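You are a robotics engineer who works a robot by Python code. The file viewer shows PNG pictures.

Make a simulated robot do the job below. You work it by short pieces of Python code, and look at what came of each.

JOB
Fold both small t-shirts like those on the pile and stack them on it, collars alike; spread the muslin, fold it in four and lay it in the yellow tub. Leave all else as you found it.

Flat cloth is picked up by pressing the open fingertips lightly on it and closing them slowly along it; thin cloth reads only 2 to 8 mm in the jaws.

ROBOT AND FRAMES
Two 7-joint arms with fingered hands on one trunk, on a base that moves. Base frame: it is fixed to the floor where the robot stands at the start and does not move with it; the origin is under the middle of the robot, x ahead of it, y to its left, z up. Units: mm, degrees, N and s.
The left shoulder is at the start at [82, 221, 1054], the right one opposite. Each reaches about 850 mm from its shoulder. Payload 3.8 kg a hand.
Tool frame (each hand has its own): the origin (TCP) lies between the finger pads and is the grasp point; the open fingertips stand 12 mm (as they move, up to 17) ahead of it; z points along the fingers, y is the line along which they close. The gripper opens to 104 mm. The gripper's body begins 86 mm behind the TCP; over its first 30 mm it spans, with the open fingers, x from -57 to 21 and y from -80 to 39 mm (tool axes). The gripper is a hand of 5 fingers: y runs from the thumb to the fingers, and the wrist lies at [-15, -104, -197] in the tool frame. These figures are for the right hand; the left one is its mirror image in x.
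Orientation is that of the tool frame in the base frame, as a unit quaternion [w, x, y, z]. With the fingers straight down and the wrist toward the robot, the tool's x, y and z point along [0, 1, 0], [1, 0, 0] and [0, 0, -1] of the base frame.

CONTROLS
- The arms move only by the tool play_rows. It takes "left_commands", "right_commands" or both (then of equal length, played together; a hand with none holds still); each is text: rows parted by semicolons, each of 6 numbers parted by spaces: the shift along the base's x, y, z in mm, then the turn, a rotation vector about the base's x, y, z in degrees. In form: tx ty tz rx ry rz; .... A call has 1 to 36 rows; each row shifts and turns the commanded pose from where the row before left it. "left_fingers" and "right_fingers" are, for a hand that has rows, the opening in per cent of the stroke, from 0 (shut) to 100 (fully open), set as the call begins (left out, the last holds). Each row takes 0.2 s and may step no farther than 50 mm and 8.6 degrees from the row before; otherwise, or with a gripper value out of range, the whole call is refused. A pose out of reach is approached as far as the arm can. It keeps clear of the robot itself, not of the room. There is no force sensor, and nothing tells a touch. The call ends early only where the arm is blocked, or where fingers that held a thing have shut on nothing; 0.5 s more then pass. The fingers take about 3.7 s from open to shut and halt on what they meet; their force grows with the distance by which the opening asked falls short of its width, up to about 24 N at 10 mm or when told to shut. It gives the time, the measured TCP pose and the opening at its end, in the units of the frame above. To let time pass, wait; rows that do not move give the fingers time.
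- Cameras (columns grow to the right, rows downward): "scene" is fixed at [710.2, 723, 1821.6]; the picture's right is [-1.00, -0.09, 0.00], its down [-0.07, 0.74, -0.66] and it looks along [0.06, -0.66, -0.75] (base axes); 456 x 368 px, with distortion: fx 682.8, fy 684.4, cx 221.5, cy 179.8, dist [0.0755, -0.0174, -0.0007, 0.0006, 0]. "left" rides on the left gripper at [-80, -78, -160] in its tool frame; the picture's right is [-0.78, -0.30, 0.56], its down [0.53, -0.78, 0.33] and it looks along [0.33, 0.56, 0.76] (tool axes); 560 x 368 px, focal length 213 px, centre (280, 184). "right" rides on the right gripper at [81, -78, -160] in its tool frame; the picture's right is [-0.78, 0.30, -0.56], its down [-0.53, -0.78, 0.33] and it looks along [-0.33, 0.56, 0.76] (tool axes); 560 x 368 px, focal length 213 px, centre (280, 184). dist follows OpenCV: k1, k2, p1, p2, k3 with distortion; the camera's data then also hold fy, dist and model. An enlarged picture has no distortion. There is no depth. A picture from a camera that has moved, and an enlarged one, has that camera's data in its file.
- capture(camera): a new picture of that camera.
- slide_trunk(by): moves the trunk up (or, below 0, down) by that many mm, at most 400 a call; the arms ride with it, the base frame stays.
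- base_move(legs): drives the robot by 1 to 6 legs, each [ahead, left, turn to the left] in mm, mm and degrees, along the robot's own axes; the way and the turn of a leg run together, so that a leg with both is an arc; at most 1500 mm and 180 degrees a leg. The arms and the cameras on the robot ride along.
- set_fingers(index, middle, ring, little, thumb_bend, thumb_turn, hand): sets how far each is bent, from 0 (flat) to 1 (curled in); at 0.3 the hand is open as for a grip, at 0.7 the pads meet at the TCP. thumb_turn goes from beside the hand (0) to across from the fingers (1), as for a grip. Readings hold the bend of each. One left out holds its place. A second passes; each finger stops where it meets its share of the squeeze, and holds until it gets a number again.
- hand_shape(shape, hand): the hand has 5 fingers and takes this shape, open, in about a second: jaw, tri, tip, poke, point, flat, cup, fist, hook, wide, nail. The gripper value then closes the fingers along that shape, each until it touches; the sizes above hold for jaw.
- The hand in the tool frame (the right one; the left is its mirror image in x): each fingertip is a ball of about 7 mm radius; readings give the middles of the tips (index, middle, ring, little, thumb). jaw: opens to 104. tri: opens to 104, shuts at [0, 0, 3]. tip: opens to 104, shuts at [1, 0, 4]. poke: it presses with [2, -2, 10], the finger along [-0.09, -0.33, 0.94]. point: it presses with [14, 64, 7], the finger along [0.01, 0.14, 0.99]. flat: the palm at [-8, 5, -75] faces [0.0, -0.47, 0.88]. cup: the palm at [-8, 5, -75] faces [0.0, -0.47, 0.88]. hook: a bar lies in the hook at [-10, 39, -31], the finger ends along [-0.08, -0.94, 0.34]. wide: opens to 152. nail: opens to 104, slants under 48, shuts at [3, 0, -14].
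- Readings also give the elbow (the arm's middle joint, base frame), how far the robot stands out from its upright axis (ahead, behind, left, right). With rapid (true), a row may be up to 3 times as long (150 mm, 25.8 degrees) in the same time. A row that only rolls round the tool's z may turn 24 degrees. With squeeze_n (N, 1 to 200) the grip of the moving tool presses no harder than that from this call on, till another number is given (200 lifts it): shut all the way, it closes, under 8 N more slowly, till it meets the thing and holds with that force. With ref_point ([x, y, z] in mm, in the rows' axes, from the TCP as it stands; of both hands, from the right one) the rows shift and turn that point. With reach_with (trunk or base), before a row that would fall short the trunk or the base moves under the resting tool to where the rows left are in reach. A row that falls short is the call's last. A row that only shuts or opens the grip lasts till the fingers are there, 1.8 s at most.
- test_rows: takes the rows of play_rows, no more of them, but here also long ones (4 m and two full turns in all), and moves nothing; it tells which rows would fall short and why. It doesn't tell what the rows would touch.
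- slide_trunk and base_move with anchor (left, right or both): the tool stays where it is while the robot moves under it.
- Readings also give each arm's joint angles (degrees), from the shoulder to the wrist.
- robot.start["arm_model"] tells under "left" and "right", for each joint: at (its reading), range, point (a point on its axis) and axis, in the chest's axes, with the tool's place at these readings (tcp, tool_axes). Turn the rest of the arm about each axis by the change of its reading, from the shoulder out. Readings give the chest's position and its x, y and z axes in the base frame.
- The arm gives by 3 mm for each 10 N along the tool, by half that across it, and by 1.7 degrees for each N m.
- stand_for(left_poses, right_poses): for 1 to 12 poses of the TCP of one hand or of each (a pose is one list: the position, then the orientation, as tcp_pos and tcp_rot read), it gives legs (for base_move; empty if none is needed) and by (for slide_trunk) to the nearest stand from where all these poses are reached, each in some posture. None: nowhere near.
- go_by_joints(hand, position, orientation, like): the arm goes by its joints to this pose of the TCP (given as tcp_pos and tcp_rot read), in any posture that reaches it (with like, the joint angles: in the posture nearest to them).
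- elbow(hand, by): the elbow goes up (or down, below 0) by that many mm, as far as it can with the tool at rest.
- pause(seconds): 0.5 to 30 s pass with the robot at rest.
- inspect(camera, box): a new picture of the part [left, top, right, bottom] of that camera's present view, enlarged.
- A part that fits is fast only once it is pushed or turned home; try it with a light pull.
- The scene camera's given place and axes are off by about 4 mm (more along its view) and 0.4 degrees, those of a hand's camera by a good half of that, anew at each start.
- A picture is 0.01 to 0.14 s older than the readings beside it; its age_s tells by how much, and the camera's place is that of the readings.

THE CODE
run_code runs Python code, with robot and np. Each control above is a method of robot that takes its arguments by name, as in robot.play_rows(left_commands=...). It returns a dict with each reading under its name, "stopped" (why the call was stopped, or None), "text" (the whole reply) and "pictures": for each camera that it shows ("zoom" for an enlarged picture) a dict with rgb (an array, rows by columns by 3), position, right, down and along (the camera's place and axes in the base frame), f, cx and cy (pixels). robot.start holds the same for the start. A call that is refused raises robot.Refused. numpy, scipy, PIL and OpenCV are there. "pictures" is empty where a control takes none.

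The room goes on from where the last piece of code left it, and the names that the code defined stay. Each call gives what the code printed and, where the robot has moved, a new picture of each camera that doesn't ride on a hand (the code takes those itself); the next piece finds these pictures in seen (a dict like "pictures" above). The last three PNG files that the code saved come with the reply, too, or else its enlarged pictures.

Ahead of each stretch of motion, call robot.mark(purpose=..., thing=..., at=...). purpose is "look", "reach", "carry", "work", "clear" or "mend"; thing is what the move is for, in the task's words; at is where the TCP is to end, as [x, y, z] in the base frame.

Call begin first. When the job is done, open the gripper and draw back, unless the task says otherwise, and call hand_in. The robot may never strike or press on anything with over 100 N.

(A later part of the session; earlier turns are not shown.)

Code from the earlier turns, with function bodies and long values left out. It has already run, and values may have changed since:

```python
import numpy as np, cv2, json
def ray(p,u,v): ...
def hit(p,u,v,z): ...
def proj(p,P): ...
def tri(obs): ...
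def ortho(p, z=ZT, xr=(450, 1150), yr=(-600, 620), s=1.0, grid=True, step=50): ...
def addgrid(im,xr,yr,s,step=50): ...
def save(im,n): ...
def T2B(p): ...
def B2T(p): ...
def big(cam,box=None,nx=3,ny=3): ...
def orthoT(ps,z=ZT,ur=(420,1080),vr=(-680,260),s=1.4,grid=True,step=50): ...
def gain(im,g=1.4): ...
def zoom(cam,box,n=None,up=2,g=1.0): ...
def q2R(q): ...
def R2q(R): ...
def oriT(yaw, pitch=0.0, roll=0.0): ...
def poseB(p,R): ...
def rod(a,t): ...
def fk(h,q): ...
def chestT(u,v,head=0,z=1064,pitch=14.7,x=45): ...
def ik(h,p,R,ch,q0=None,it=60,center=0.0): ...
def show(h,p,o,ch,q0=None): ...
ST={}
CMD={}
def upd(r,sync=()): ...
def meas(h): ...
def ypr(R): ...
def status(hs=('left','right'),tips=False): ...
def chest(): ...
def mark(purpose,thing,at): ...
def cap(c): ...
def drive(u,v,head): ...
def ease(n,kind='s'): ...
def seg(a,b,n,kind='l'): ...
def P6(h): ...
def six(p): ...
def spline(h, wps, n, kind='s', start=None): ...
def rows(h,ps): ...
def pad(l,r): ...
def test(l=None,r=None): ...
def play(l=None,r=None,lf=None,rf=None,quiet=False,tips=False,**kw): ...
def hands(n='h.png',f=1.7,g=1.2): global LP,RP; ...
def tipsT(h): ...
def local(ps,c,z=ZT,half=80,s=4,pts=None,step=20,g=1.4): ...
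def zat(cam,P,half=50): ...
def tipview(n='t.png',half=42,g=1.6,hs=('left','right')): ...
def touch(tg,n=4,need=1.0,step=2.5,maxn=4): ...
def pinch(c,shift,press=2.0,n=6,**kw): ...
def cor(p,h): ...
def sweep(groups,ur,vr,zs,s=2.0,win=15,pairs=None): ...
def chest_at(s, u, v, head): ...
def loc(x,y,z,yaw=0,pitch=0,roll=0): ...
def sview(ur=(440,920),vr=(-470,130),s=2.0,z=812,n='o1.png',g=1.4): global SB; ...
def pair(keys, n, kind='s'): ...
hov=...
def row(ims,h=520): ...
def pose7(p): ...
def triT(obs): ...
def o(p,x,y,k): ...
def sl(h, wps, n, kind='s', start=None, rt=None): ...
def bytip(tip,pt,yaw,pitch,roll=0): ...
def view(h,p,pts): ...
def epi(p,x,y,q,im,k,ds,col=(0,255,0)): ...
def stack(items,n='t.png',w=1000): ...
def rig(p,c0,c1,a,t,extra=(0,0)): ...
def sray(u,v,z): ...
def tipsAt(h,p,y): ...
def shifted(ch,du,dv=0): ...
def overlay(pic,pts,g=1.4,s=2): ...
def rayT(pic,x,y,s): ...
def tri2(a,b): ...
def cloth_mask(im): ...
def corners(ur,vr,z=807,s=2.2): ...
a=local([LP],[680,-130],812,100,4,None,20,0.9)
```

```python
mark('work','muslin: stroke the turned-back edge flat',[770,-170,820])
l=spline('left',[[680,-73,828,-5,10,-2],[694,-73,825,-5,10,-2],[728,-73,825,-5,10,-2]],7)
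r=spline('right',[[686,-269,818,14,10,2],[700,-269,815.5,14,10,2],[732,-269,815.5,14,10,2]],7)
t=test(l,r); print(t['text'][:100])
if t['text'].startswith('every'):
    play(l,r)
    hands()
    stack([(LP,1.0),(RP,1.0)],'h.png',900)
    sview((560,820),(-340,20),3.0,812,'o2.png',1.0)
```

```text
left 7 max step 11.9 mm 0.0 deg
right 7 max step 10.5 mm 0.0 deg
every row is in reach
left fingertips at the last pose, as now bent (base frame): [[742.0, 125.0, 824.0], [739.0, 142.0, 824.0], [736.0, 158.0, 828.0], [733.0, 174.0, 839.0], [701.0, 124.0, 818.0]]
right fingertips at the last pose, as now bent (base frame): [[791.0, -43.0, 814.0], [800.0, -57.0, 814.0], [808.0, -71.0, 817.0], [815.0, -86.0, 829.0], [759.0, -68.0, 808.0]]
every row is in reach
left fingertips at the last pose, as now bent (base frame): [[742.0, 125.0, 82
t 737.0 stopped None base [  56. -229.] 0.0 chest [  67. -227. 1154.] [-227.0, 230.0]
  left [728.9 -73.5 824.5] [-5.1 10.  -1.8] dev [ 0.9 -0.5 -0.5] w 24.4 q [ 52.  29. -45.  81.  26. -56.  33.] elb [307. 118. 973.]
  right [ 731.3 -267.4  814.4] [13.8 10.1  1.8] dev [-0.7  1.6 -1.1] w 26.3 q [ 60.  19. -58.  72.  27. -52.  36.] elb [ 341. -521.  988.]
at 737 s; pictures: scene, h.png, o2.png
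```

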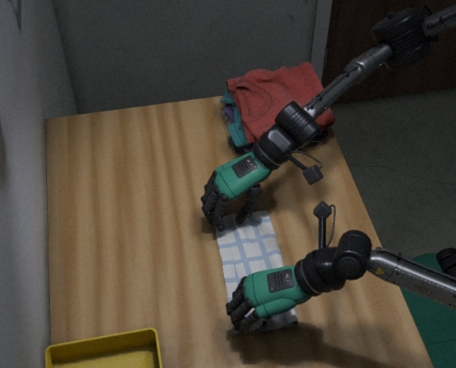

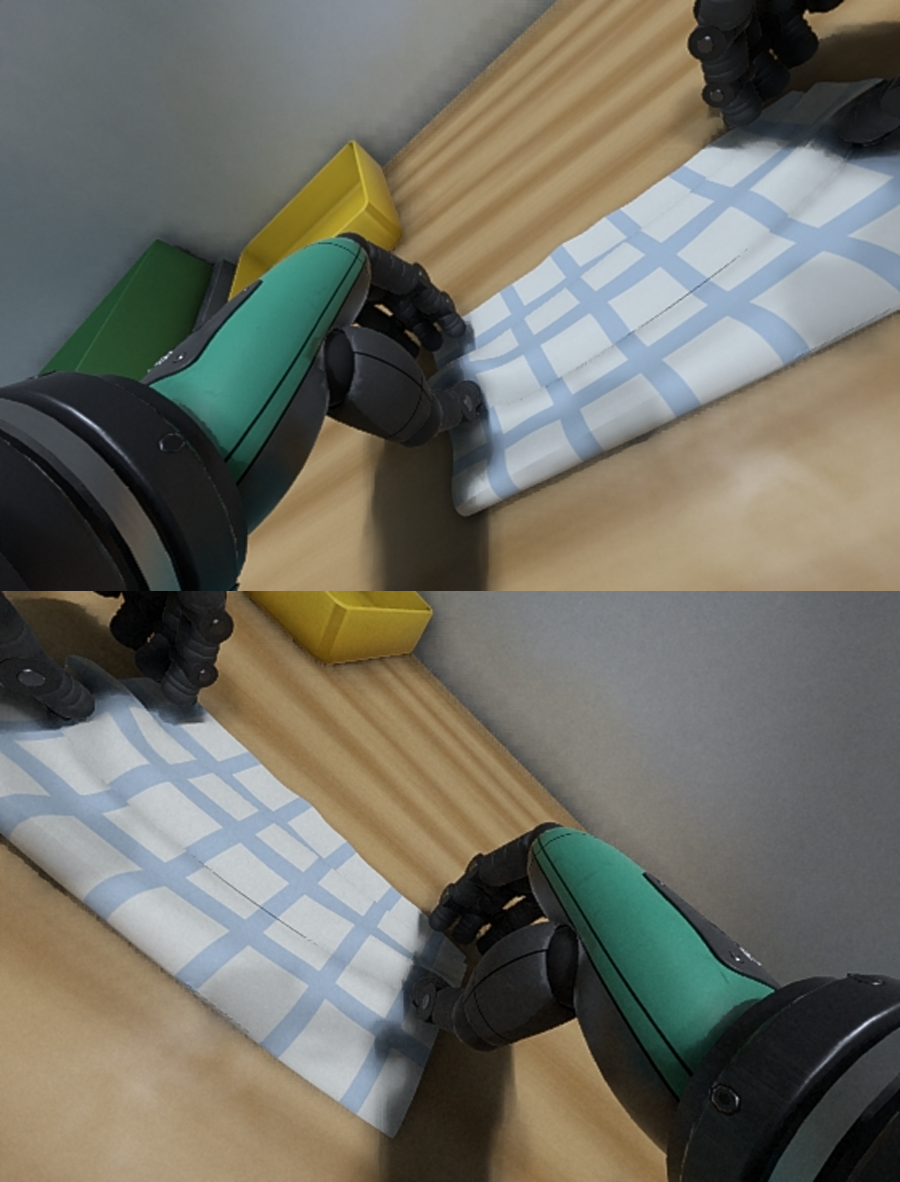

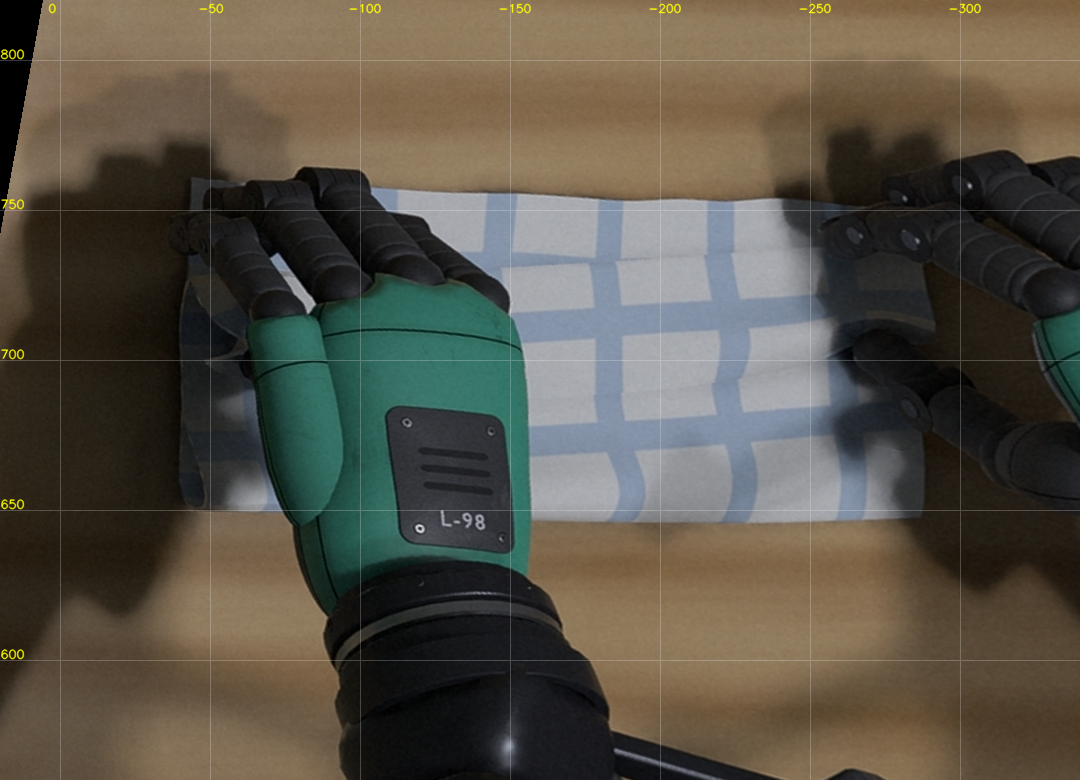

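```python
from scipy.spatial.transform import Rotation as Rot
from scipy.optimize import least_squares
print(type(oriT(0,0,0)), type(CMD['left']), CMD['left'])
print([k for k in ST.keys()] if isinstance(ST,dict) else type(ST))
print(six('left') if False else '')
import dis
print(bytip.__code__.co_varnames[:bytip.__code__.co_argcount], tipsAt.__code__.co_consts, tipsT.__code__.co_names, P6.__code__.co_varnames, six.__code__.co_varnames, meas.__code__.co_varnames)
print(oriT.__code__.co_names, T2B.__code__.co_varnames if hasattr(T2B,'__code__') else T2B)
hov(812,806)
```

```text
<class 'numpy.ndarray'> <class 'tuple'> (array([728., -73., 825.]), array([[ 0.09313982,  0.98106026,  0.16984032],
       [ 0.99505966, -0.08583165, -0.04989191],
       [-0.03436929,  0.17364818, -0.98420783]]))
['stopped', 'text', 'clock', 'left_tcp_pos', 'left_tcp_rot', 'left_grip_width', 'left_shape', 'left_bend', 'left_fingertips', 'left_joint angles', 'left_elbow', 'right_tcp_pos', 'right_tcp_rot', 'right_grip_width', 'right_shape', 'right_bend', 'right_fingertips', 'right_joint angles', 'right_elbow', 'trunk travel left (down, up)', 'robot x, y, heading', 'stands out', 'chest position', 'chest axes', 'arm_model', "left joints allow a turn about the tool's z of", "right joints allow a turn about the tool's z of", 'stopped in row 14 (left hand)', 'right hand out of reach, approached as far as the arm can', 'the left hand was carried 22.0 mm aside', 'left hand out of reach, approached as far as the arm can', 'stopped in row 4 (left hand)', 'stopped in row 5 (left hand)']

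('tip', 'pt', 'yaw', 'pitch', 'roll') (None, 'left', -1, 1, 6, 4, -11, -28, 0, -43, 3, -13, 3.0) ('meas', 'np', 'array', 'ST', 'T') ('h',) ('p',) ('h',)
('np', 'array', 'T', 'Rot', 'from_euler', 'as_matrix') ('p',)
at 737 s; pictures: o1.png
```

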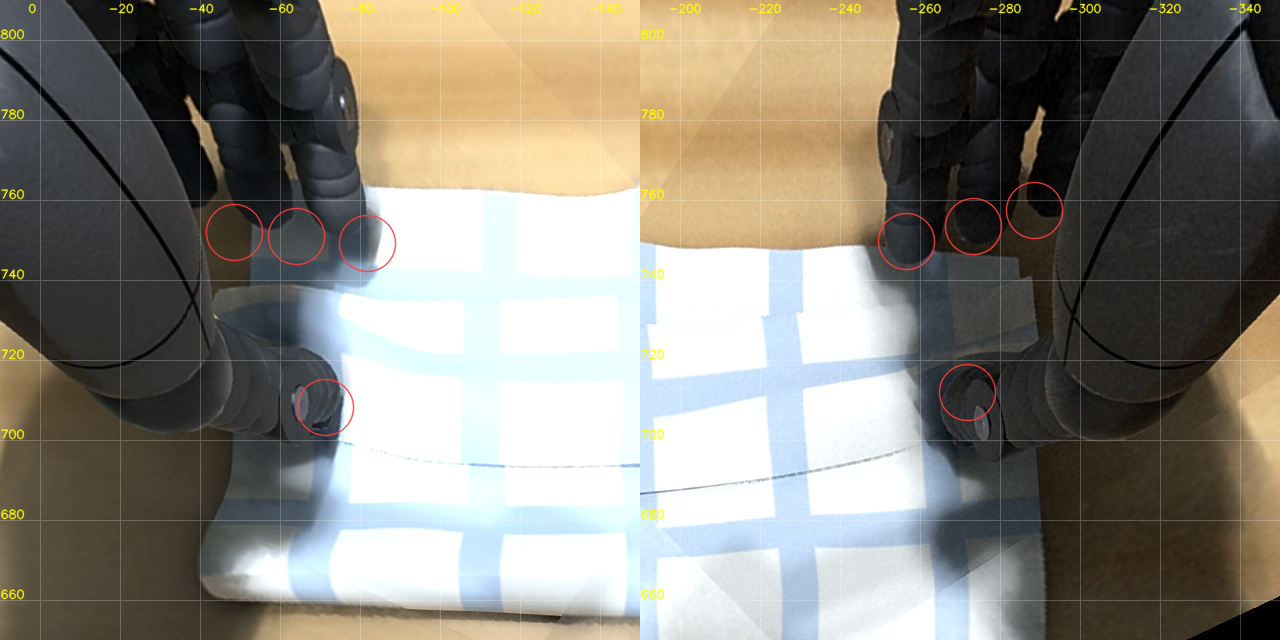

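```python
def tooltips(h):
    p,R=meas(h)
    return (tipsT(h)-p)@R
def posefor(h,uf,vf,zf,zt,yaw,roll,tt=None,ref=0):
    tt=tooltips(h) if tt is None else tt
    def f(pi):
        W=tt@oriT(yaw,pi[0],roll).T
        return [(W[:2,2].min()-W[4,2])-(zf-zt)]
    pi=least_squares(f,[0.]).x[0]
    W=tt@oriT(yaw,pi,roll).T
    p=np.array([uf-W[ref,0],vf-W[ref,1],zf-W[:2,2].min()])
    return [*np.round(p,1),yaw,round(pi,1),roll], np.round(W+p,1)
def camT(h,P):
    R=oriT(*P[3:]); c=np.array([-80,-78,-160.]) if h=='left' else np.array([81,-78,-160.])
    return np.array(P[:3])+R@c
print(np.round(tooltips('left'),1)); print(np.round(tooltips('right'),1))
print('cams now',camT('left',[728,-73,825,-5,10,-2]),camT('right',[732,-269,815.5,14,10,2]))
for yl,rl,yr,rr in [(-3,-4,5,4),(-3,4,5,-4),(-3,-2,5,2),(-3,3,3,-3)]:
    print(yl,rl,yr,rr,camT('left',[725,-72,820,yl,0,rl]).round(),camT('right',[712,-264,810,yr,0,rr]).round())
```

```text
[[ -6.4  20.2   5.6]
 [ 11.5  20.3   4.9]
 [ 26.8  20.8   0.5]
 [ 43.9  23.3 -11.4]
 [  0.3 -21.8   3.3]]
[[  6.1  20.1   3.5]
 [-11.2  19.4   4.2]
 [-26.8  20.5   0.2]
 [-42.5  21.5 -12.1]
 [  0.1 -21.    3.6]]
cams now [ 616.85166202 -137.92719833  971.67823929] [ 611.81557623 -221.29135547  962.21260859]
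-3 -4 5 4 [ 644. -136.  985.] [ 628. -201.  975.]
-3 4 5 -4 [ 642. -159.  974.] [ 626. -179.  964.]
-3 -2 5 2 [ 643. -142.  983.] [ 628. -196.  973.]
-3 3 3 -3 [ 642. -156.  976.] [ 629. -179.  966.]
at 737 s; pictures: none, as the robot has not moved
```

```python
mark('reach','muslin: pin the bottom layer, thumbs on the top layer',[717,-170,822])
l=spline('left',[[728,-73,835,-5,8,-2],[724,-74,833,-3,2,-4],[722,-74,828,-3,0,-4]],6)
r=spline('right',[[730,-269,826,13,8,2],[718,-267,823,8,2,4],[712,-265,817,6,0,4]],6)
t=test(l,r); print(t['text'][:100])
if t['text'].startswith('every'):
    play(l,r,lf=50,rf=50)
    hands(); hov(810,802)
    print(np.round(tooltips('left'),1)); print(np.round(tooltips('right'),1))
    print(tipsT('left').round(1)); print(tipsT('right').round(1))
```

```text
left 6 max step 8.1 mm 2.2 deg
right 6 max step 9.2 mm 2.7 deg
every row is in reach
left fingertips at the last pose, as now bent (base frame): [[736.0, 123.0, 823.0], [732.0, 140.0, 823.0], [730.0, 156.0, 826.0], [728.0, 173.0, 837.0], [695.0, 120.0, 825.0]]
right fingertips at the last pose, as now bent (base frame): [[772.0, -47.0, 812.0], [779.0, -62.0, 811.0], [786.0, -77.0, 814.0], [793.0, -92.0, 825.0], [737.0, -67.0, 813.0]]
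every row is in reach
left fingertips at the last pose, as now bent (base frame): [[736.0, 123.0, 82
t 738.6 stopped None base [  56. -229.] 0.0 chest [  67. -227. 1154.] [-227.0, 230.0]
  left [722.4 -73.7 827.6] [-3.2 -0.1 -4.1] dev [ 0.4  0.3 -0.4] w 51.0 q [ 57.  26. -44.  75.  34. -65.  30.] elb [326. 103. 987.]
  right [ 711.7 -263.7  816.1] [5.9 0.  3.9] dev [-0.3  1.3 -0.9] w 50.4 q [ 62.  16. -56.  70.  30. -65.  40.] elb [ 350. -504.  995.]
[[ -5.9  33.    5.6]
 [ 11.4  33.6   3.6]
 [ 27.4  33.   -0.2]
 [ 43.   35.2 -11.7]
 [  0.  -34.5   2.8]]
[[  6.5  32.8   4.2]
 [-11.3  33.7   4.6]
 [-26.9  32.7   0.7]
 [-42.9  36.1 -12.3]
 [  0.2 -34.4   3.3]]
[[755.  -81.8 822.4]
 [756.6 -64.5 823.1]
 [756.9 -48.2 825.8]
 [760.  -32.  836.1]
 [688.  -72.  824.9]]
[[ 743.6 -253.6  812.3]
 [ 746.3 -271.2  810.7]
 [ 747.  -287.   813.6]
 [ 752.1 -303.4  825.5]
 [ 677.4 -266.9  812.8]]
at 739 s; pictures: scene, h.png, o1.png
```

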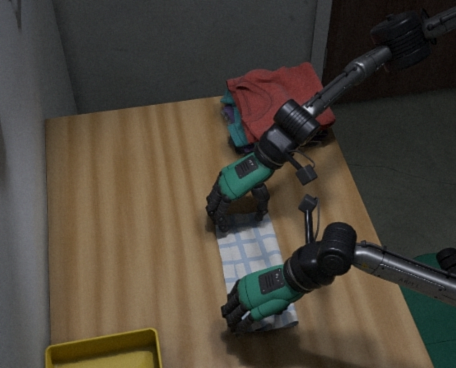

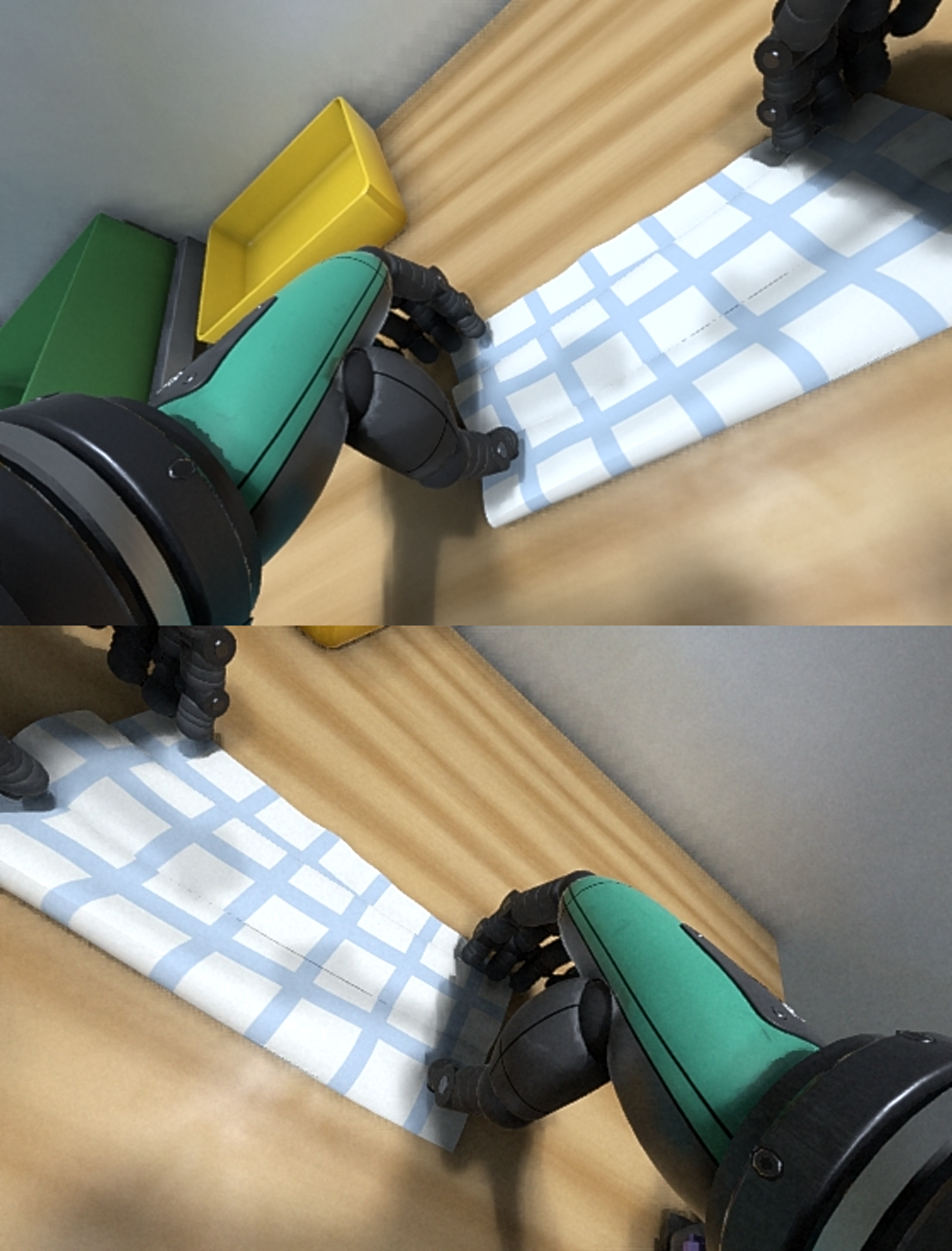

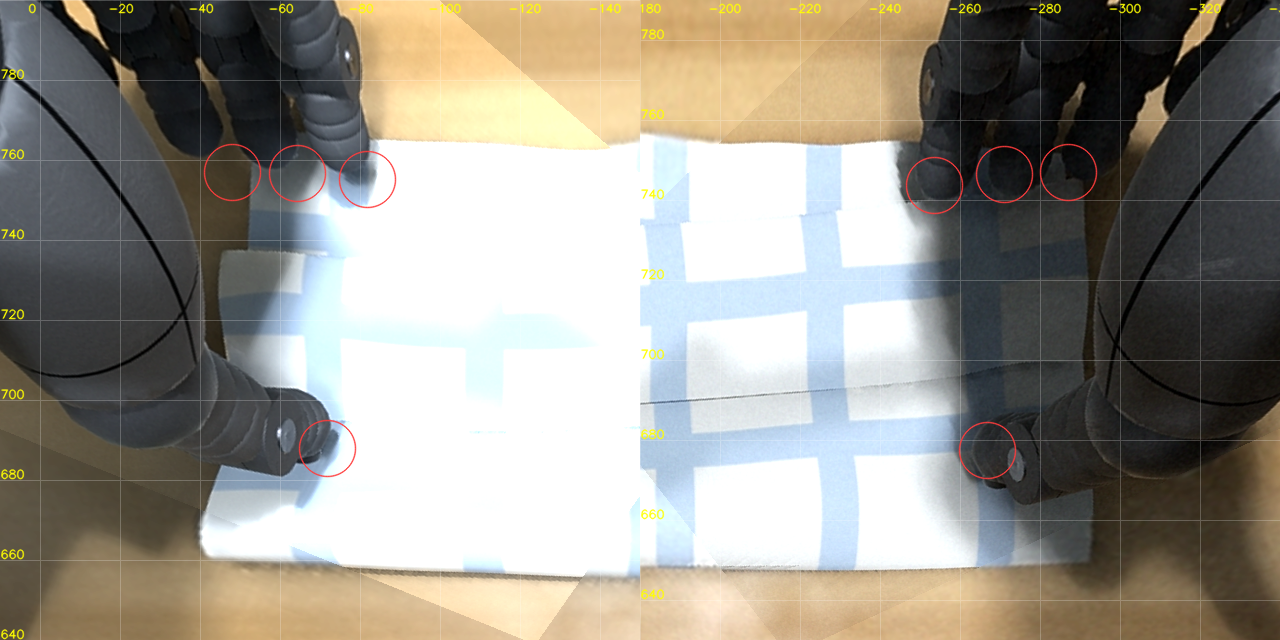

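```python
mark('work','muslin: draw the top layer back to match the edges',[700,-170,812])
l=spline('left',[[719,-74,823,-3,0,-4],[719,-74,816.5,-3,0,-4]],4)
r=spline('right',[[716,-265,814,6,-0.5,3],[716.5,-265,806.5,6,-1,2.5]],4)
play(l,r,quiet=True)
print(tipsT('left').round(1)); print(tipsT('right').round(1))
l=sl('left',[[713,-73.7,816.5,-3,0,-4]],6) if False else spline('left',[[713,-73.7,816.5,-3,0,-4]],3,'l')
l=l+[l[-1]]*3
r=spline('right',[[702,-266.5,806.5,6,-1,2.5]],6,'l')
play(l,r,lf=62,rf=78)
print(tipsT('left').round(1)); print(tipsT('right').round(1))
hands()
stack([(LP,0.9),(RP,1.0)],'h.png',900)
sview((560,820),(-340,20),3.0,812,'o2.png',1.0)
```

```text
[[752.3 -82.1 813.1]
 [753.9 -64.8 813.8]
 [754.2 -48.6 816.5]
 [757.2 -32.3 826.8]
 [685.3 -72.4 815.4]]
[[ 748.7 -253.9  803.7]
 [ 750.7 -271.1  804. ]
 [ 752.1 -287.2  805.8]
 [ 757.4 -303.3  818.1]
 [ 682.5 -267.2  805.3]]
t 741.3 stopped None base [  56. -229.] 0.0 chest [  66. -227. 1154.] [-227.0, 230.0]
  left [713.2 -73.5 817.9] [-3.1  0.  -4.1] dev [0.2 0.2 1.4] w 51.2 q [ 55.  27. -44.  77.  33. -65.  31.] elb [318. 109. 980.]
  right [ 702.4 -264.5  808.2] [ 6.1 -0.4  2.4] dev [0.4 2.  1.7] w 81.2 q [ 62.  16. -57.  72.  29. -66.  41.] elb [ 347. -506.  991.]
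[[746.2 -81.7 814.7]
 [749.3 -64.6 813.4]
 [744.2 -49.  814.3]
 [747.5 -32.5 827. ]
 [682.2 -73.5 815.5]]
[[ 748.7 -254.   803.9]
 [ 753.5 -269.9  803.1]
 [ 752.4 -286.1  805.7]
 [ 756.  -303.3  820.9]
 [ 655.1 -271.   805.3]]
at 741 s; pictures: scene, h.png, o2.png
```

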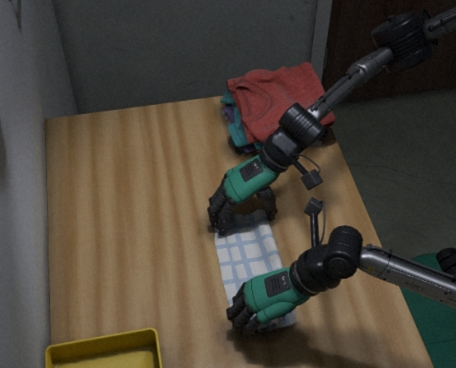

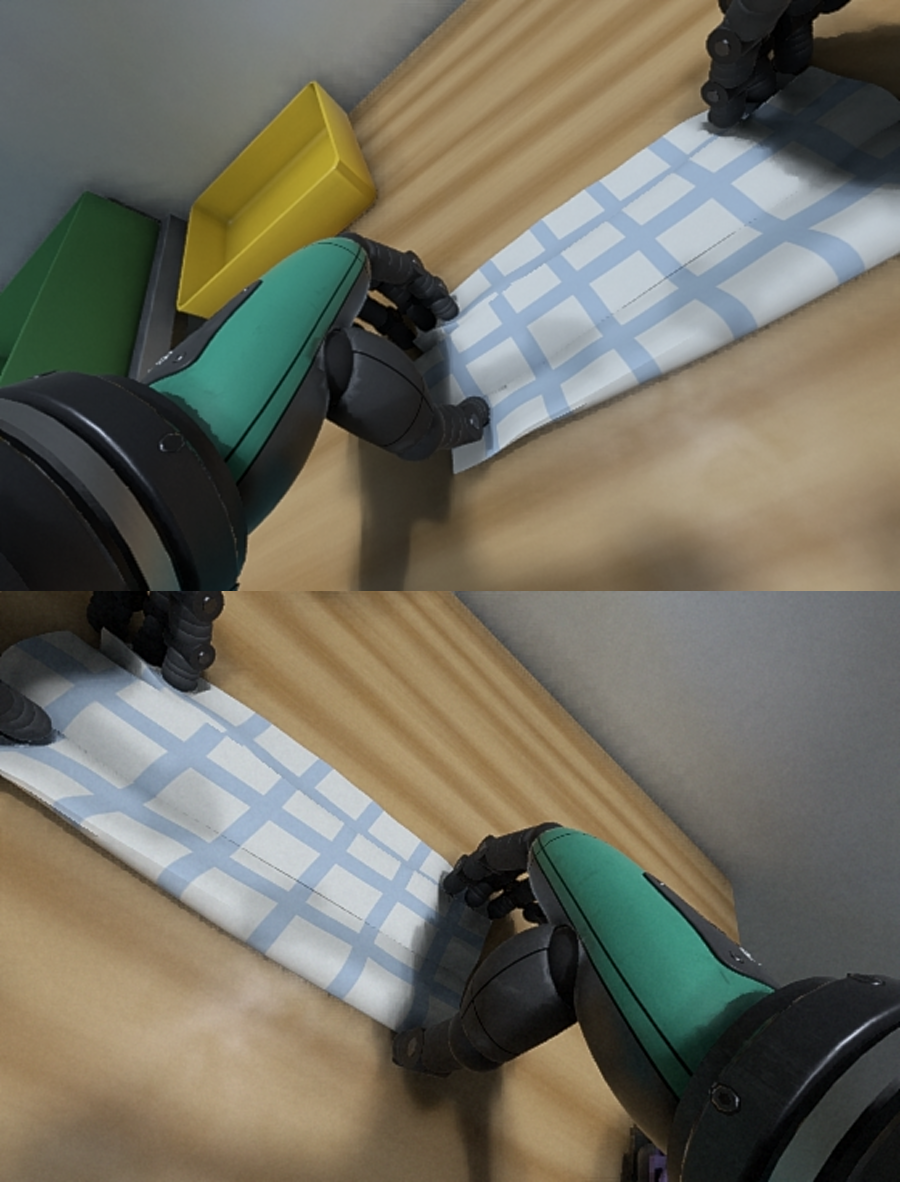

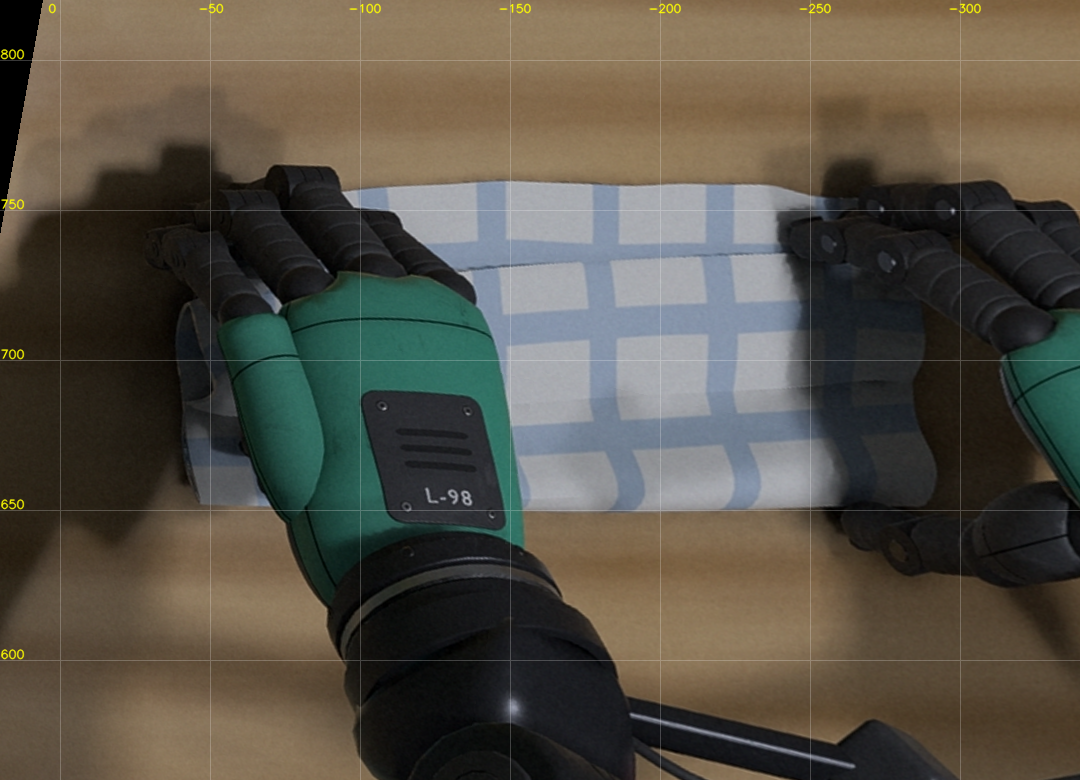

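```python
def ttm(h,pct):
    y=7+0.525*pct; k=max(0,(pct-60)/40)
    if h=='left':
        return np.array([[-6,y,5.6-2*k],[11.4,y,4.4-0.5*k],[27,y,0.2],[43,y+2,-12],[0,-y-1.2,3.1-k]])
    return np.array([[6.3,y,4-k],[-11.2,y,4.4-0.5*k],[-27,y,0.4],[-43,y+2,-12],[0,-y-1.2,3.4-k]])
def pinpose(h,ut,vt,zt,zf,yaw,roll,pct):
    P,W=posefor(h,ut,vt,zf,zt,yaw,roll,ttm(h,pct),ref=4); return [float(x) for x in P],W
PL,WL=pinpose('left',671,-76,813.5,818,-3,-4,12); PR,WR=pinpose('right',666,-262,803.5,808,4,3,12)
print(PL,WL,PR,WR,camT('left',PL),camT('right',PR),sep='\n')
mark('reach','muslin: pin it and take the turned-back edge',[682,-170,826])
play(spline('left',[[713,-73.7,832,-3,0,-4]],3),spline('right',[[702,-266,823,6,-1,2.5]],3),lf=51,rf=80,quiet=True)
up=lambda P,d:[P[0],P[1],P[2]+d]+list(P[3:])
l=spline('left',[[700,-75,836,-3,6,-4],up(PL,13)],11); r=spline('right',[[692,-264,827,5,5,3],up(PR,13)],11)
t=test(l,r); print(t['text'][:60])
if t['text'].startswith('every'):
    play(l,r,lf=12,rf=12)
    hands(); 
    a=local([LP],[690,-85],814,70,4.5,tipsT('left')[[0,1,4]][:,:2] if False else None,20,0.9)
    tipview('t.png',60,1.0)
    print(tipsT('left').round(1)); print(tipsT('right').round(1))
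    sview((560,820),(-340,20),3.0,812,'o2.png',1.0)
```

```text
[684.4, -76.5, 819.9, -3.0, 13.6, -4.0]
[[698.1 -83.6 818. ]
 [699.1 -66.2 818. ]
 [699.2 -50.3 821. ]
 [699.4 -33.5 832.2]
 [671.  -76.  813.5]]
[679.4, -261.2, 810.0, 4.0, 12.6, 3.0]
[[ 692.7 -253.8  809.3]
 [ 694.2 -271.2  808. ]
 [ 694.6 -287.2  811.1]
 [ 695.2 -303.8  822.8]
 [ 666.  -262.   803.5]]
[ 566.30831461 -139.04936868  962.11789733]
[ 562.71283031 -196.66724763  953.05463397]
left 11 max step 3.3 mm 1.5 deg
right 11 max step 2.6 mm 1.6 deg
every row is in reach
left fingertips at the last pose, as now bent (base frame): [[713.0, 114.0, 837.0], [710.0, 130.0, 836.0], [706.0, 146.0, 838.0], [702.0, 161.0, 850.0], [648.0, 105.0, 822.0]]
right fingertips at the last pose, as now bent (base frame): [[767.0, -42.0, 829.0], [772.0, -59.0, 828.0], [778.0, -74.0, 830.0], [780.0, -92.0, 845.0], [678.0, -81.0, 808.0]]
every row is in reach
left fingertips at the last pose, as n
t 745.2 stopped None base [  56. -229.] 0.0 chest [  67. -227. 1154.] [-227.0, 230.0]
  left [685.  -76.5 832.4] [-3.  13.5 -3.7] dev [ 0.6  0.  -0.5] w 12.6 q [ 44.  36. -44.  96.  20. -58.  43.] elb [271. 148. 961.]
  right [ 678.4 -260.4  822.7] [ 3.9 12.9  2.9] dev [-1.   0.8 -0.3] w 12.9 q [ 54.  24. -59.  90.  12. -63.  56.] elb [ 317. -541.  967.]
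[[698.3 -83.  832. ]
 [700.  -67.1 830.4]
 [701.2 -49.9 833.6]
 [700.9 -34.8 845.1]
 [672.7 -75.9 826.4]]
[[ 692.  -253.7  821.8]
 [ 693.7 -270.4  820.7]
 [ 694.5 -285.6  825. ]
 [ 695.5 -303.   835. ]
 [ 664.2 -260.7  815.9]]
at 745 s; pictures: scene, h.png, t.png, o2.png
```

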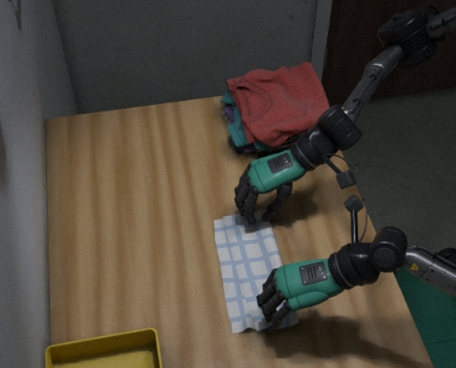

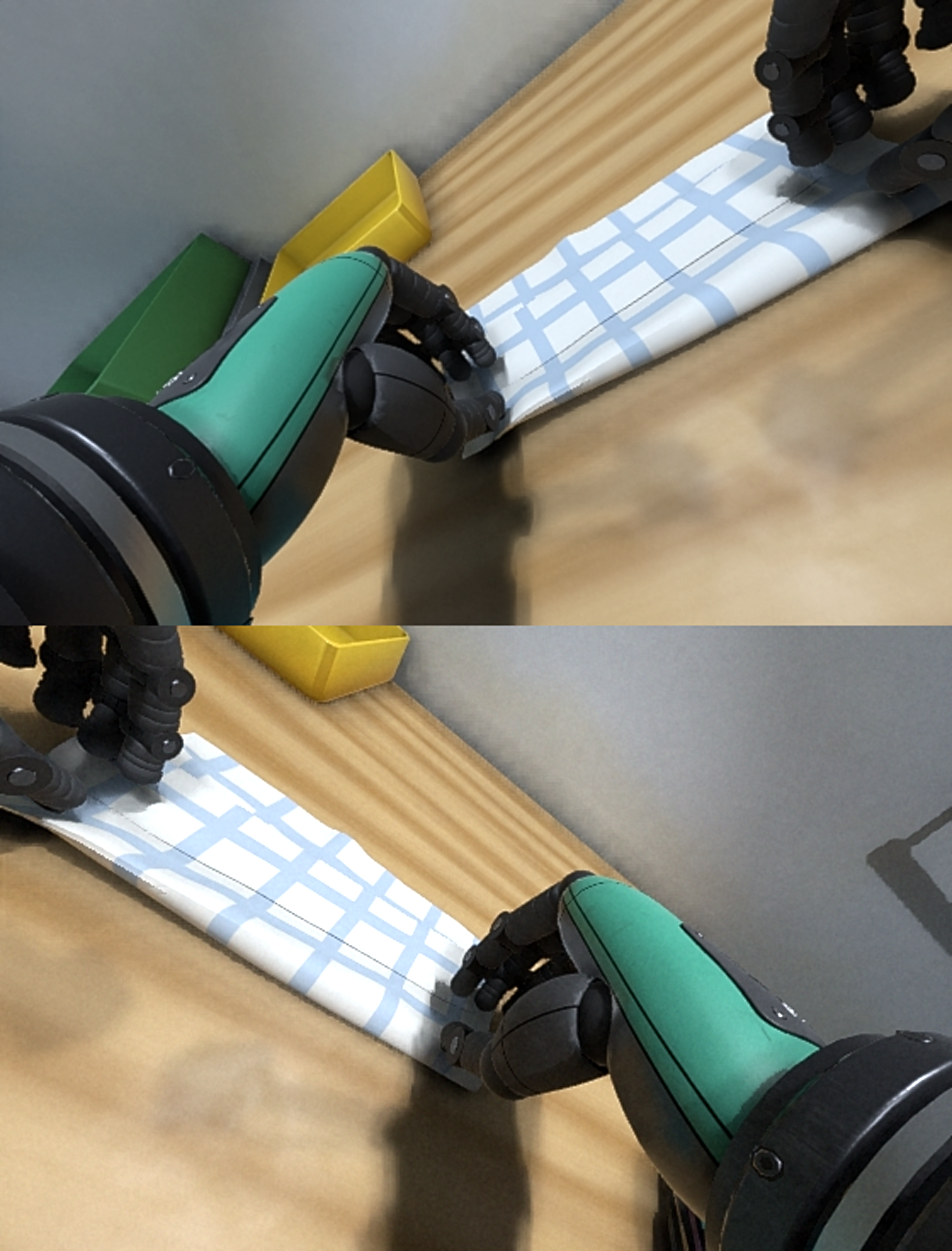

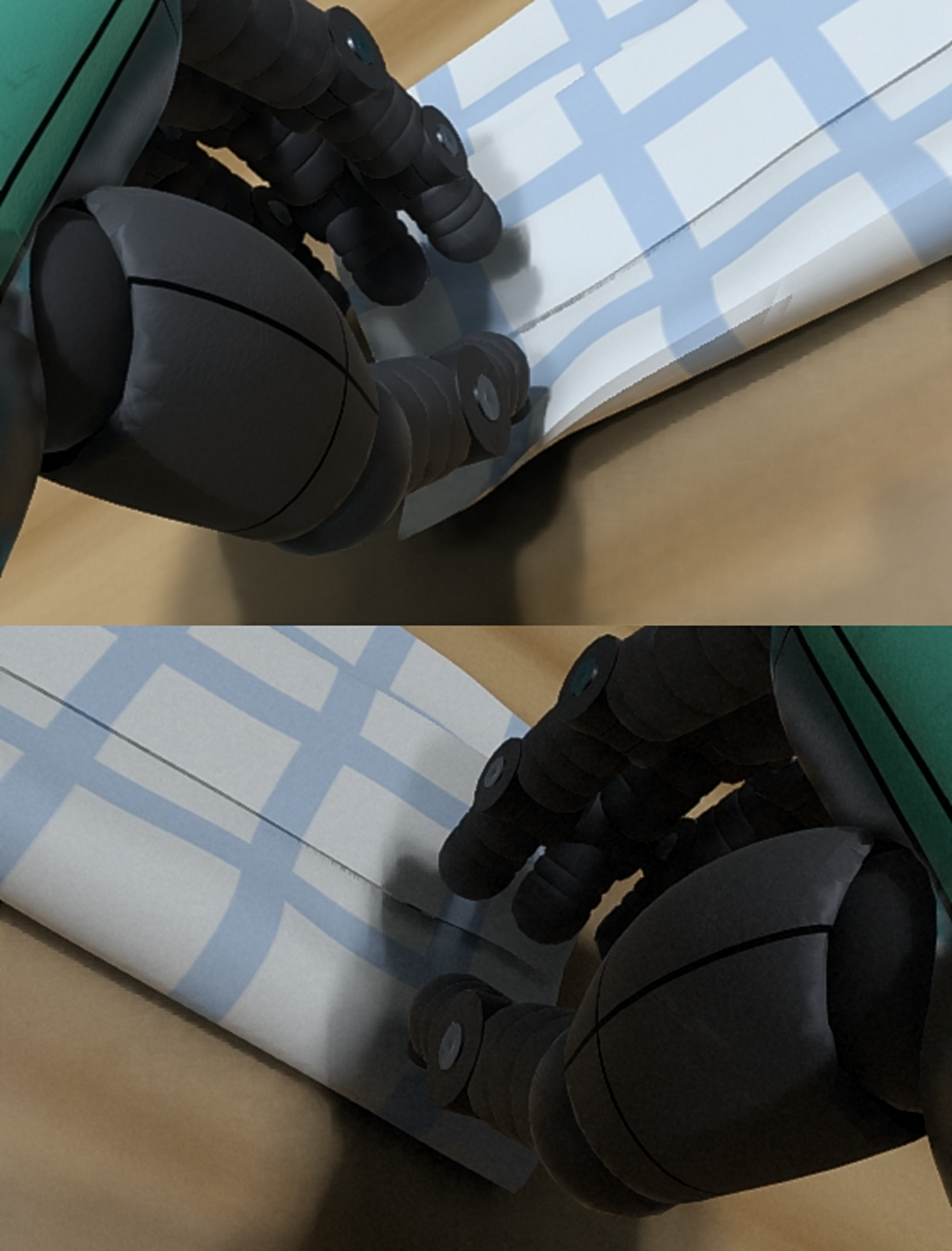

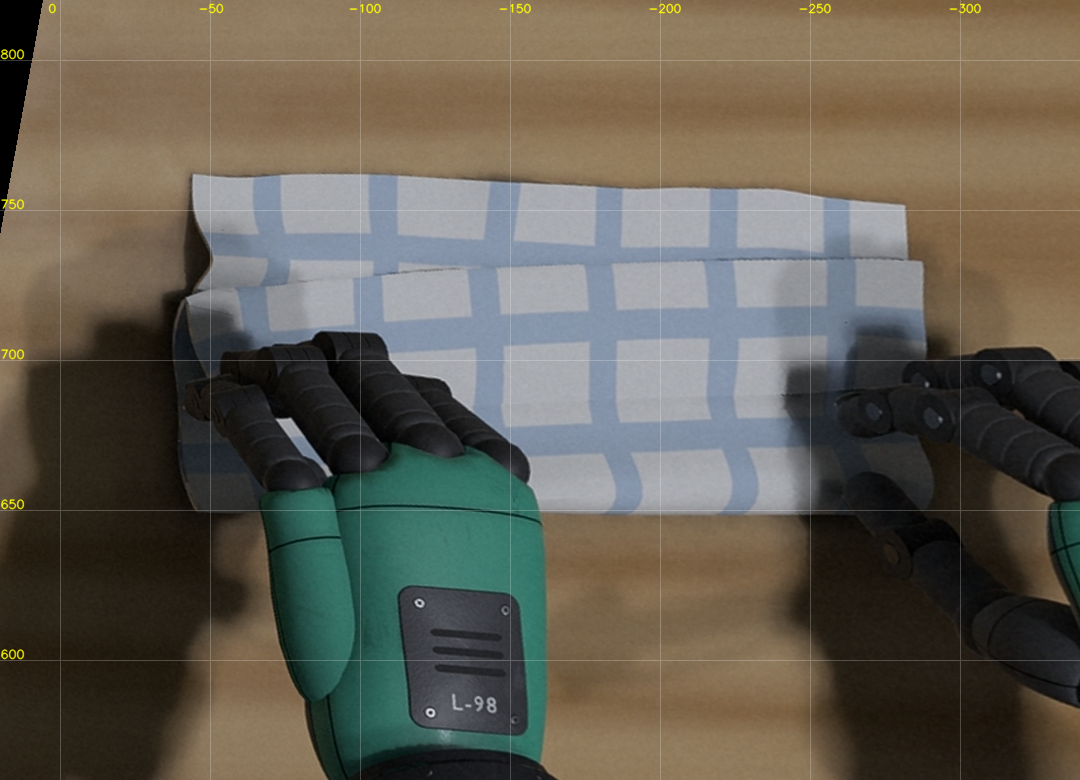

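```python
mark('work','muslin: stroke the turned-back edge flat with the thumbs pinning',[728,-170,815])
aL=(669,-76,813.5,818,-3,-4); aR=(665,-262,803.5,808,4,3)
PL,_=pinpose('left',*aL,12); PR,_=pinpose('right',*aR,12)
play(spline('left',[PL],4),spline('right',[PR],4),quiet=True)
print(tipsT('left').round(1)[[0,1,4]]); print(tipsT('right').round(1)[[0,1,4]])
def spread(p0,p1,n):
    ps=np.linspace(p0,p1,n+1)[1:]
    l=[P6(pinpose('left',*aL,p)[0]) for p in ps]; r=[P6(pinpose('right',*aR,p)[0]) for p in ps]
    return l,r
l,r=spread(12,45,6)
print(type(l[0]),type(spline('left',[PL],2)[0]))
play(l,r,lf=45,rf=45)
print(tipsT('left').round(1)[[0,1,4]]); print(tipsT('right').round(1)[[0,1,4]])
hands(); stack([(LP,0.9),(RP,1.0)],'h.png',900)
sview((560,820),(-340,20),3.0,812,'o2.png',1.0)
```

```text
[[695.1 -83.3 820.7]
 [696.9 -67.3 819.1]
 [669.3 -76.4 815.2]]
[[ 691.2 -253.1  809.8]
 [ 692.9 -269.7  808.7]
 [ 664.4 -260.   805.1]]
Traceback (most recent call last):
  File "code275", line 10, in <module>
    l,r=spread(12,45,6)
        ~~~~~~^^^^^^^^^
  File "code275", line 8, in spread
    l=[P6(pinpose('left',*aL,p)[0]) for p in ps]; r=[P6(pinpose('right',*aR,p)[0]) for p in ps]
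       ~~^^^^^^^^^^^^^^^^^^^^^^^^^^
  File "code11", line 8, in P6
    def P6(h): return np.r_[CMD[h][0],ypr(CMD[h][1])]
                            ~~~^^^
TypeError: unhashable type: 'list'
at 747 s; pictures: scene
```

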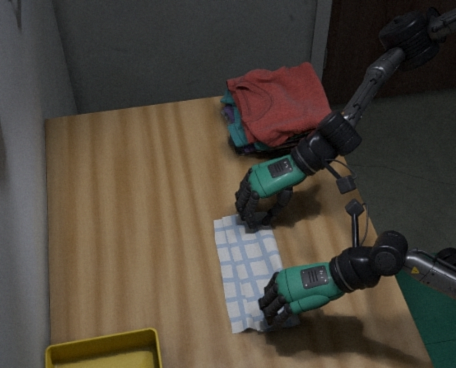

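```python
def toP(P): return (np.array(P[:3],float),oriT(*P[3:]))
x=spline('left',[PL],2)[-1]; print(type(x), x if not isinstance(x,tuple) else [np.shape(y) for y in x])
def spread(p0,p1,n):
    ps=np.linspace(p0,p1,n+1)[1:]
    l=[toP(pinpose('left',*aL,p)[0]) for p in ps]; r=[toP(pinpose('right',*aR,p)[0]) for p in ps]
    return l,r
assert isinstance(x,tuple)
l,r=spread(12,45,6)
play(l,r,lf=45,rf=45)
print(tipsT('left').round(1)[[0,1,4]]); print(tipsT('right').round(1)[[0,1,4]])
hands(); stack([(LP,0.9),(RP,1.0)],'h.png',900)
sview((560,820),(-340,20),3.0,812,'o2.png',1.0)
```

```text
<class 'numpy.ndarray'> [682.4 -76.5 819.9  -3.   13.6  -4. ]
Traceback (most recent call last):
  File "code276", line 7, in <module>
    assert isinstance(x,tuple)
           ~~~~~~~~~~^^^^^^^^^
AssertionError
at 747 s; pictures: none, as the robot has not moved
```

```python
def spread(p0,p1,n):
    ps=np.linspace(p0,p1,n+1)[1:]
    l=[np.array(pinpose('left',*aL,p)[0]) for p in ps]; r=[np.array(pinpose('right',*aR,p)[0]) for p in ps]
    return l,r
l,r=spread(12,45,6)
play(l,r,lf=45,rf=45)
print(tipsT('left').round(1)[[0,1,4]]); print(tipsT('right').round(1)[[0,1,4]])
hands(); stack([(LP,0.9),(RP,1.0)],'h.png',900)
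sview((560,820),(-340,20),3.0,812,'o2.png',1.0)
```

```text
t 748.2 stopped None base [  56. -229.] 0.0 chest [  67. -227. 1154.] [-227.0, 230.0]
  left [700.  -77.9 819.4] [-3.1  5.8 -4. ] dev [-0.3 -0.5 -0.5] w 26.3 q [ 50.  31. -45.  86.  28. -61.  37.] elb [297. 127. 970.]
  right [ 694.9 -259.3  809.7] [3.9 5.7 3. ] dev [-1.4  0.7 -0.3] w 27.2 q [ 58.  19. -58.  79.  21. -64.  50.] elb [ 333. -518.  977.]
[[714.  -83.3 819.7]
 [718.6 -68.1 817.4]
 [685.2 -78.  817.3]]
[[ 709.6 -251.5  808.3]
 [ 714.9 -268.6  807.5]
 [ 678.8 -258.5  807.2]]
at 749 s; pictures: scene, h.png, o2.png
```

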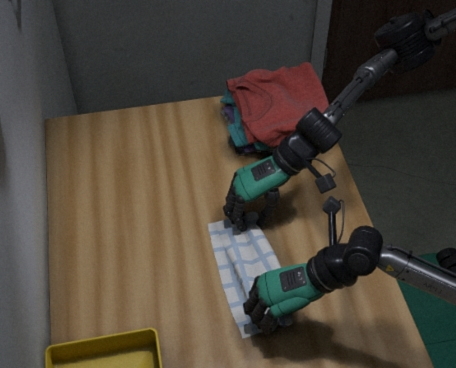

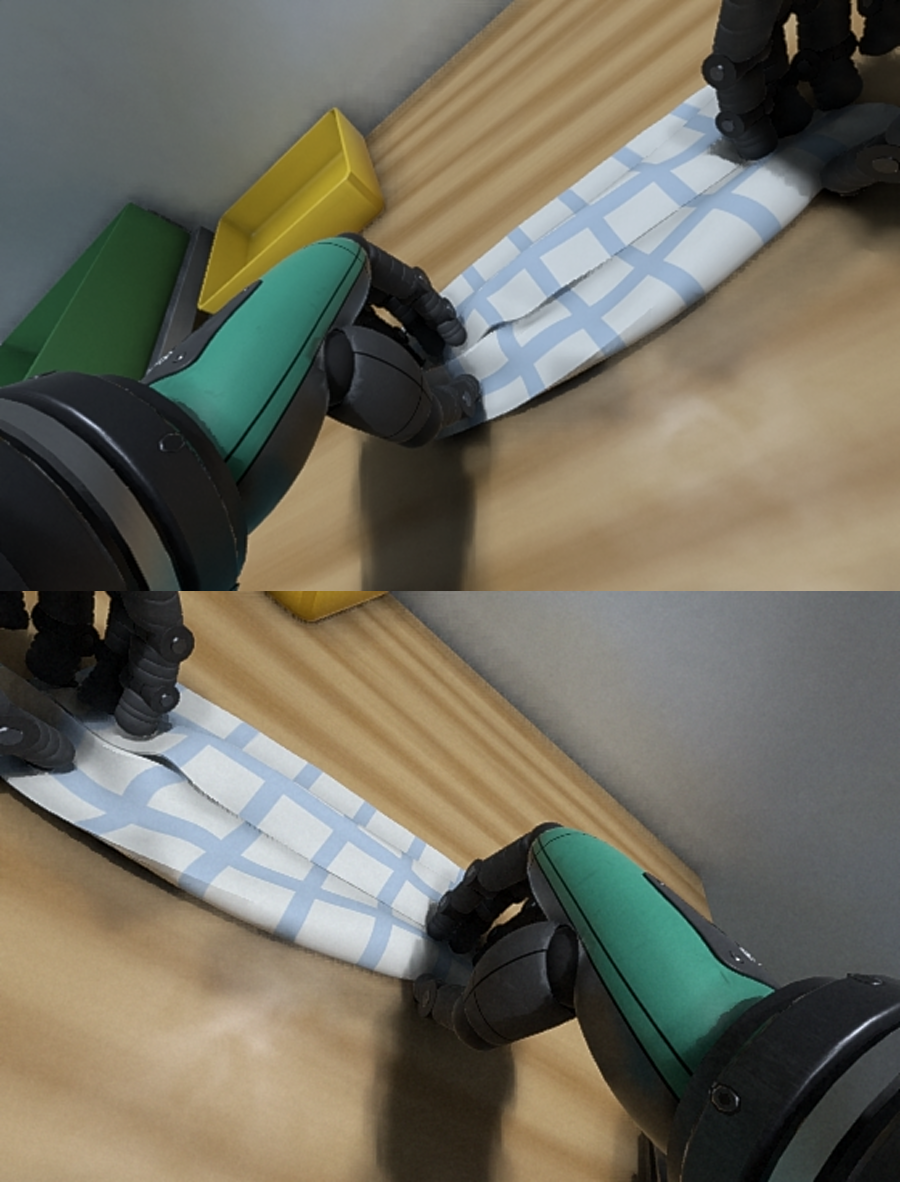

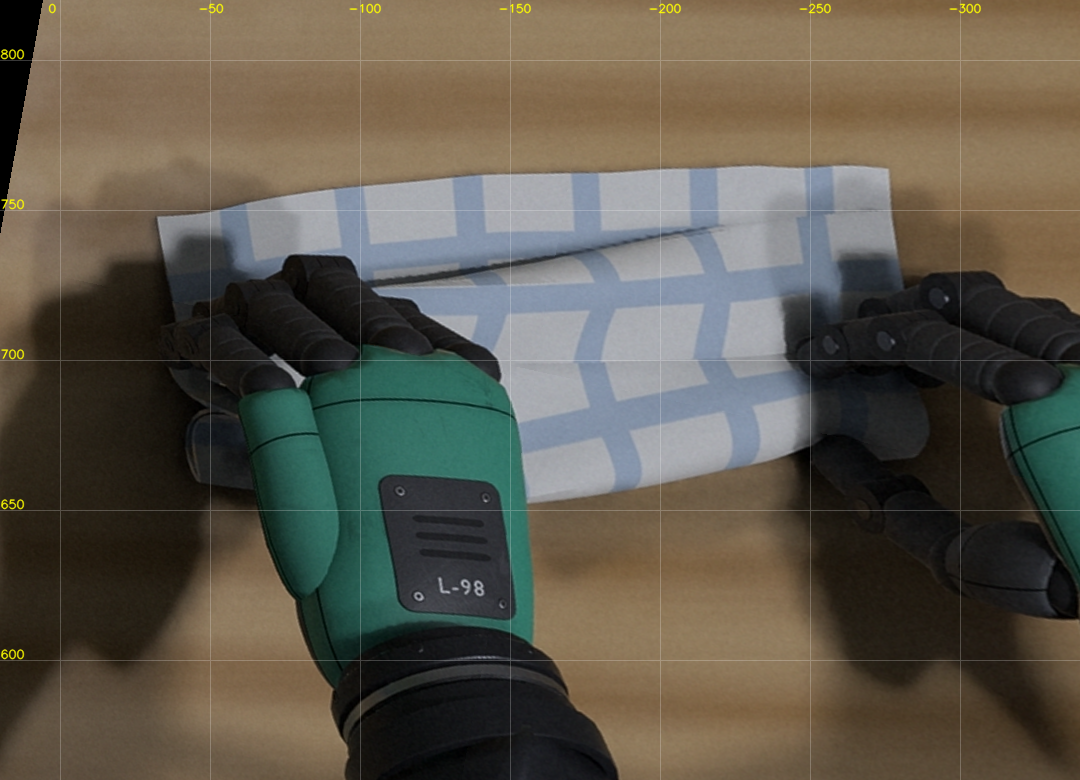

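```python
mark('mend','muslin: take the strip by its fold so the turned-back edge drops open',[675,-170,830])
l=spline('left',[[701,-77.5,834,-3,6,-4],[692,-75,840,-4,6,-3],[678,-72,838,-5,5,-2]],7)
r=spline('right',[[697,-260,824,4,6,3],[688,-262,830,6,5,3],[674,-264,828,8,4,2]],7)
t=test(l,r); print(t['text'][:30])
if t['text'].startswith('every'):
    play(l,r,lf=27,rf=27)
    print(tipsT('left').round(1)[[0,1,4]]); print(tipsT('right').round(1)[[0,1,4]])
    hands(); stack([(LP,0.9),(RP,1.0)],'h.png',900)
    sview((560,820),(-340,20),3.0,812,'o2.png',1.0)
```

```text
left 7 max step 8.0 mm 1.0 deg
right 7 max step 7.8 mm 1.7 deg
every row is in reach
left fingertips at the last pose, as now bent (base frame): [[687.0, 113.0, 836.0], [685.0, 129.0, 836.0], [677.0, 143.0, 838.0], [675.0, 159.0, 849.0], [654.0, 111.0, 833.0]]
right fingertips at the last pose, as now bent (base frame): [[730.0, -58.0, 824.0], [736.0, -74.0, 825.0], [738.0, -91.0, 827.0], [745.0, -104.0, 838.0], [701.0, -77.0, 824.0]]
every row is in reach
left fin
t 750.8 stopped None base [  56. -229.] 0.0 chest [  67. -227. 1154.] [-227.0, 230.0]
  left [677.8 -71.9 837.9] [-5.2  5.  -1.9] dev [-0.2  0.1 -0.1] w 28.3 q [ 49.  34. -44.  93.  30. -66.  36.] elb [289. 143. 973.]
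  right [ 673.6 -263.2  827.3] [7.7 4.2 2.1] dev [-0.4  0.8 -0.7] w 30.5 q [ 58.  23. -58.  86.  25. -68.  46.] elb [ 331. -536.  983.]
[[698.9 -79.6 836.2]
 [699.8 -63.3 836.6]
 [655.9 -70.2 833.4]]
[[ 694.6 -253.3  824.9]
 [ 696.1 -271.2  824.7]
 [ 651.4 -266.7  824.1]]
at 751 s; pictures: scene, h.png, o2.png
```

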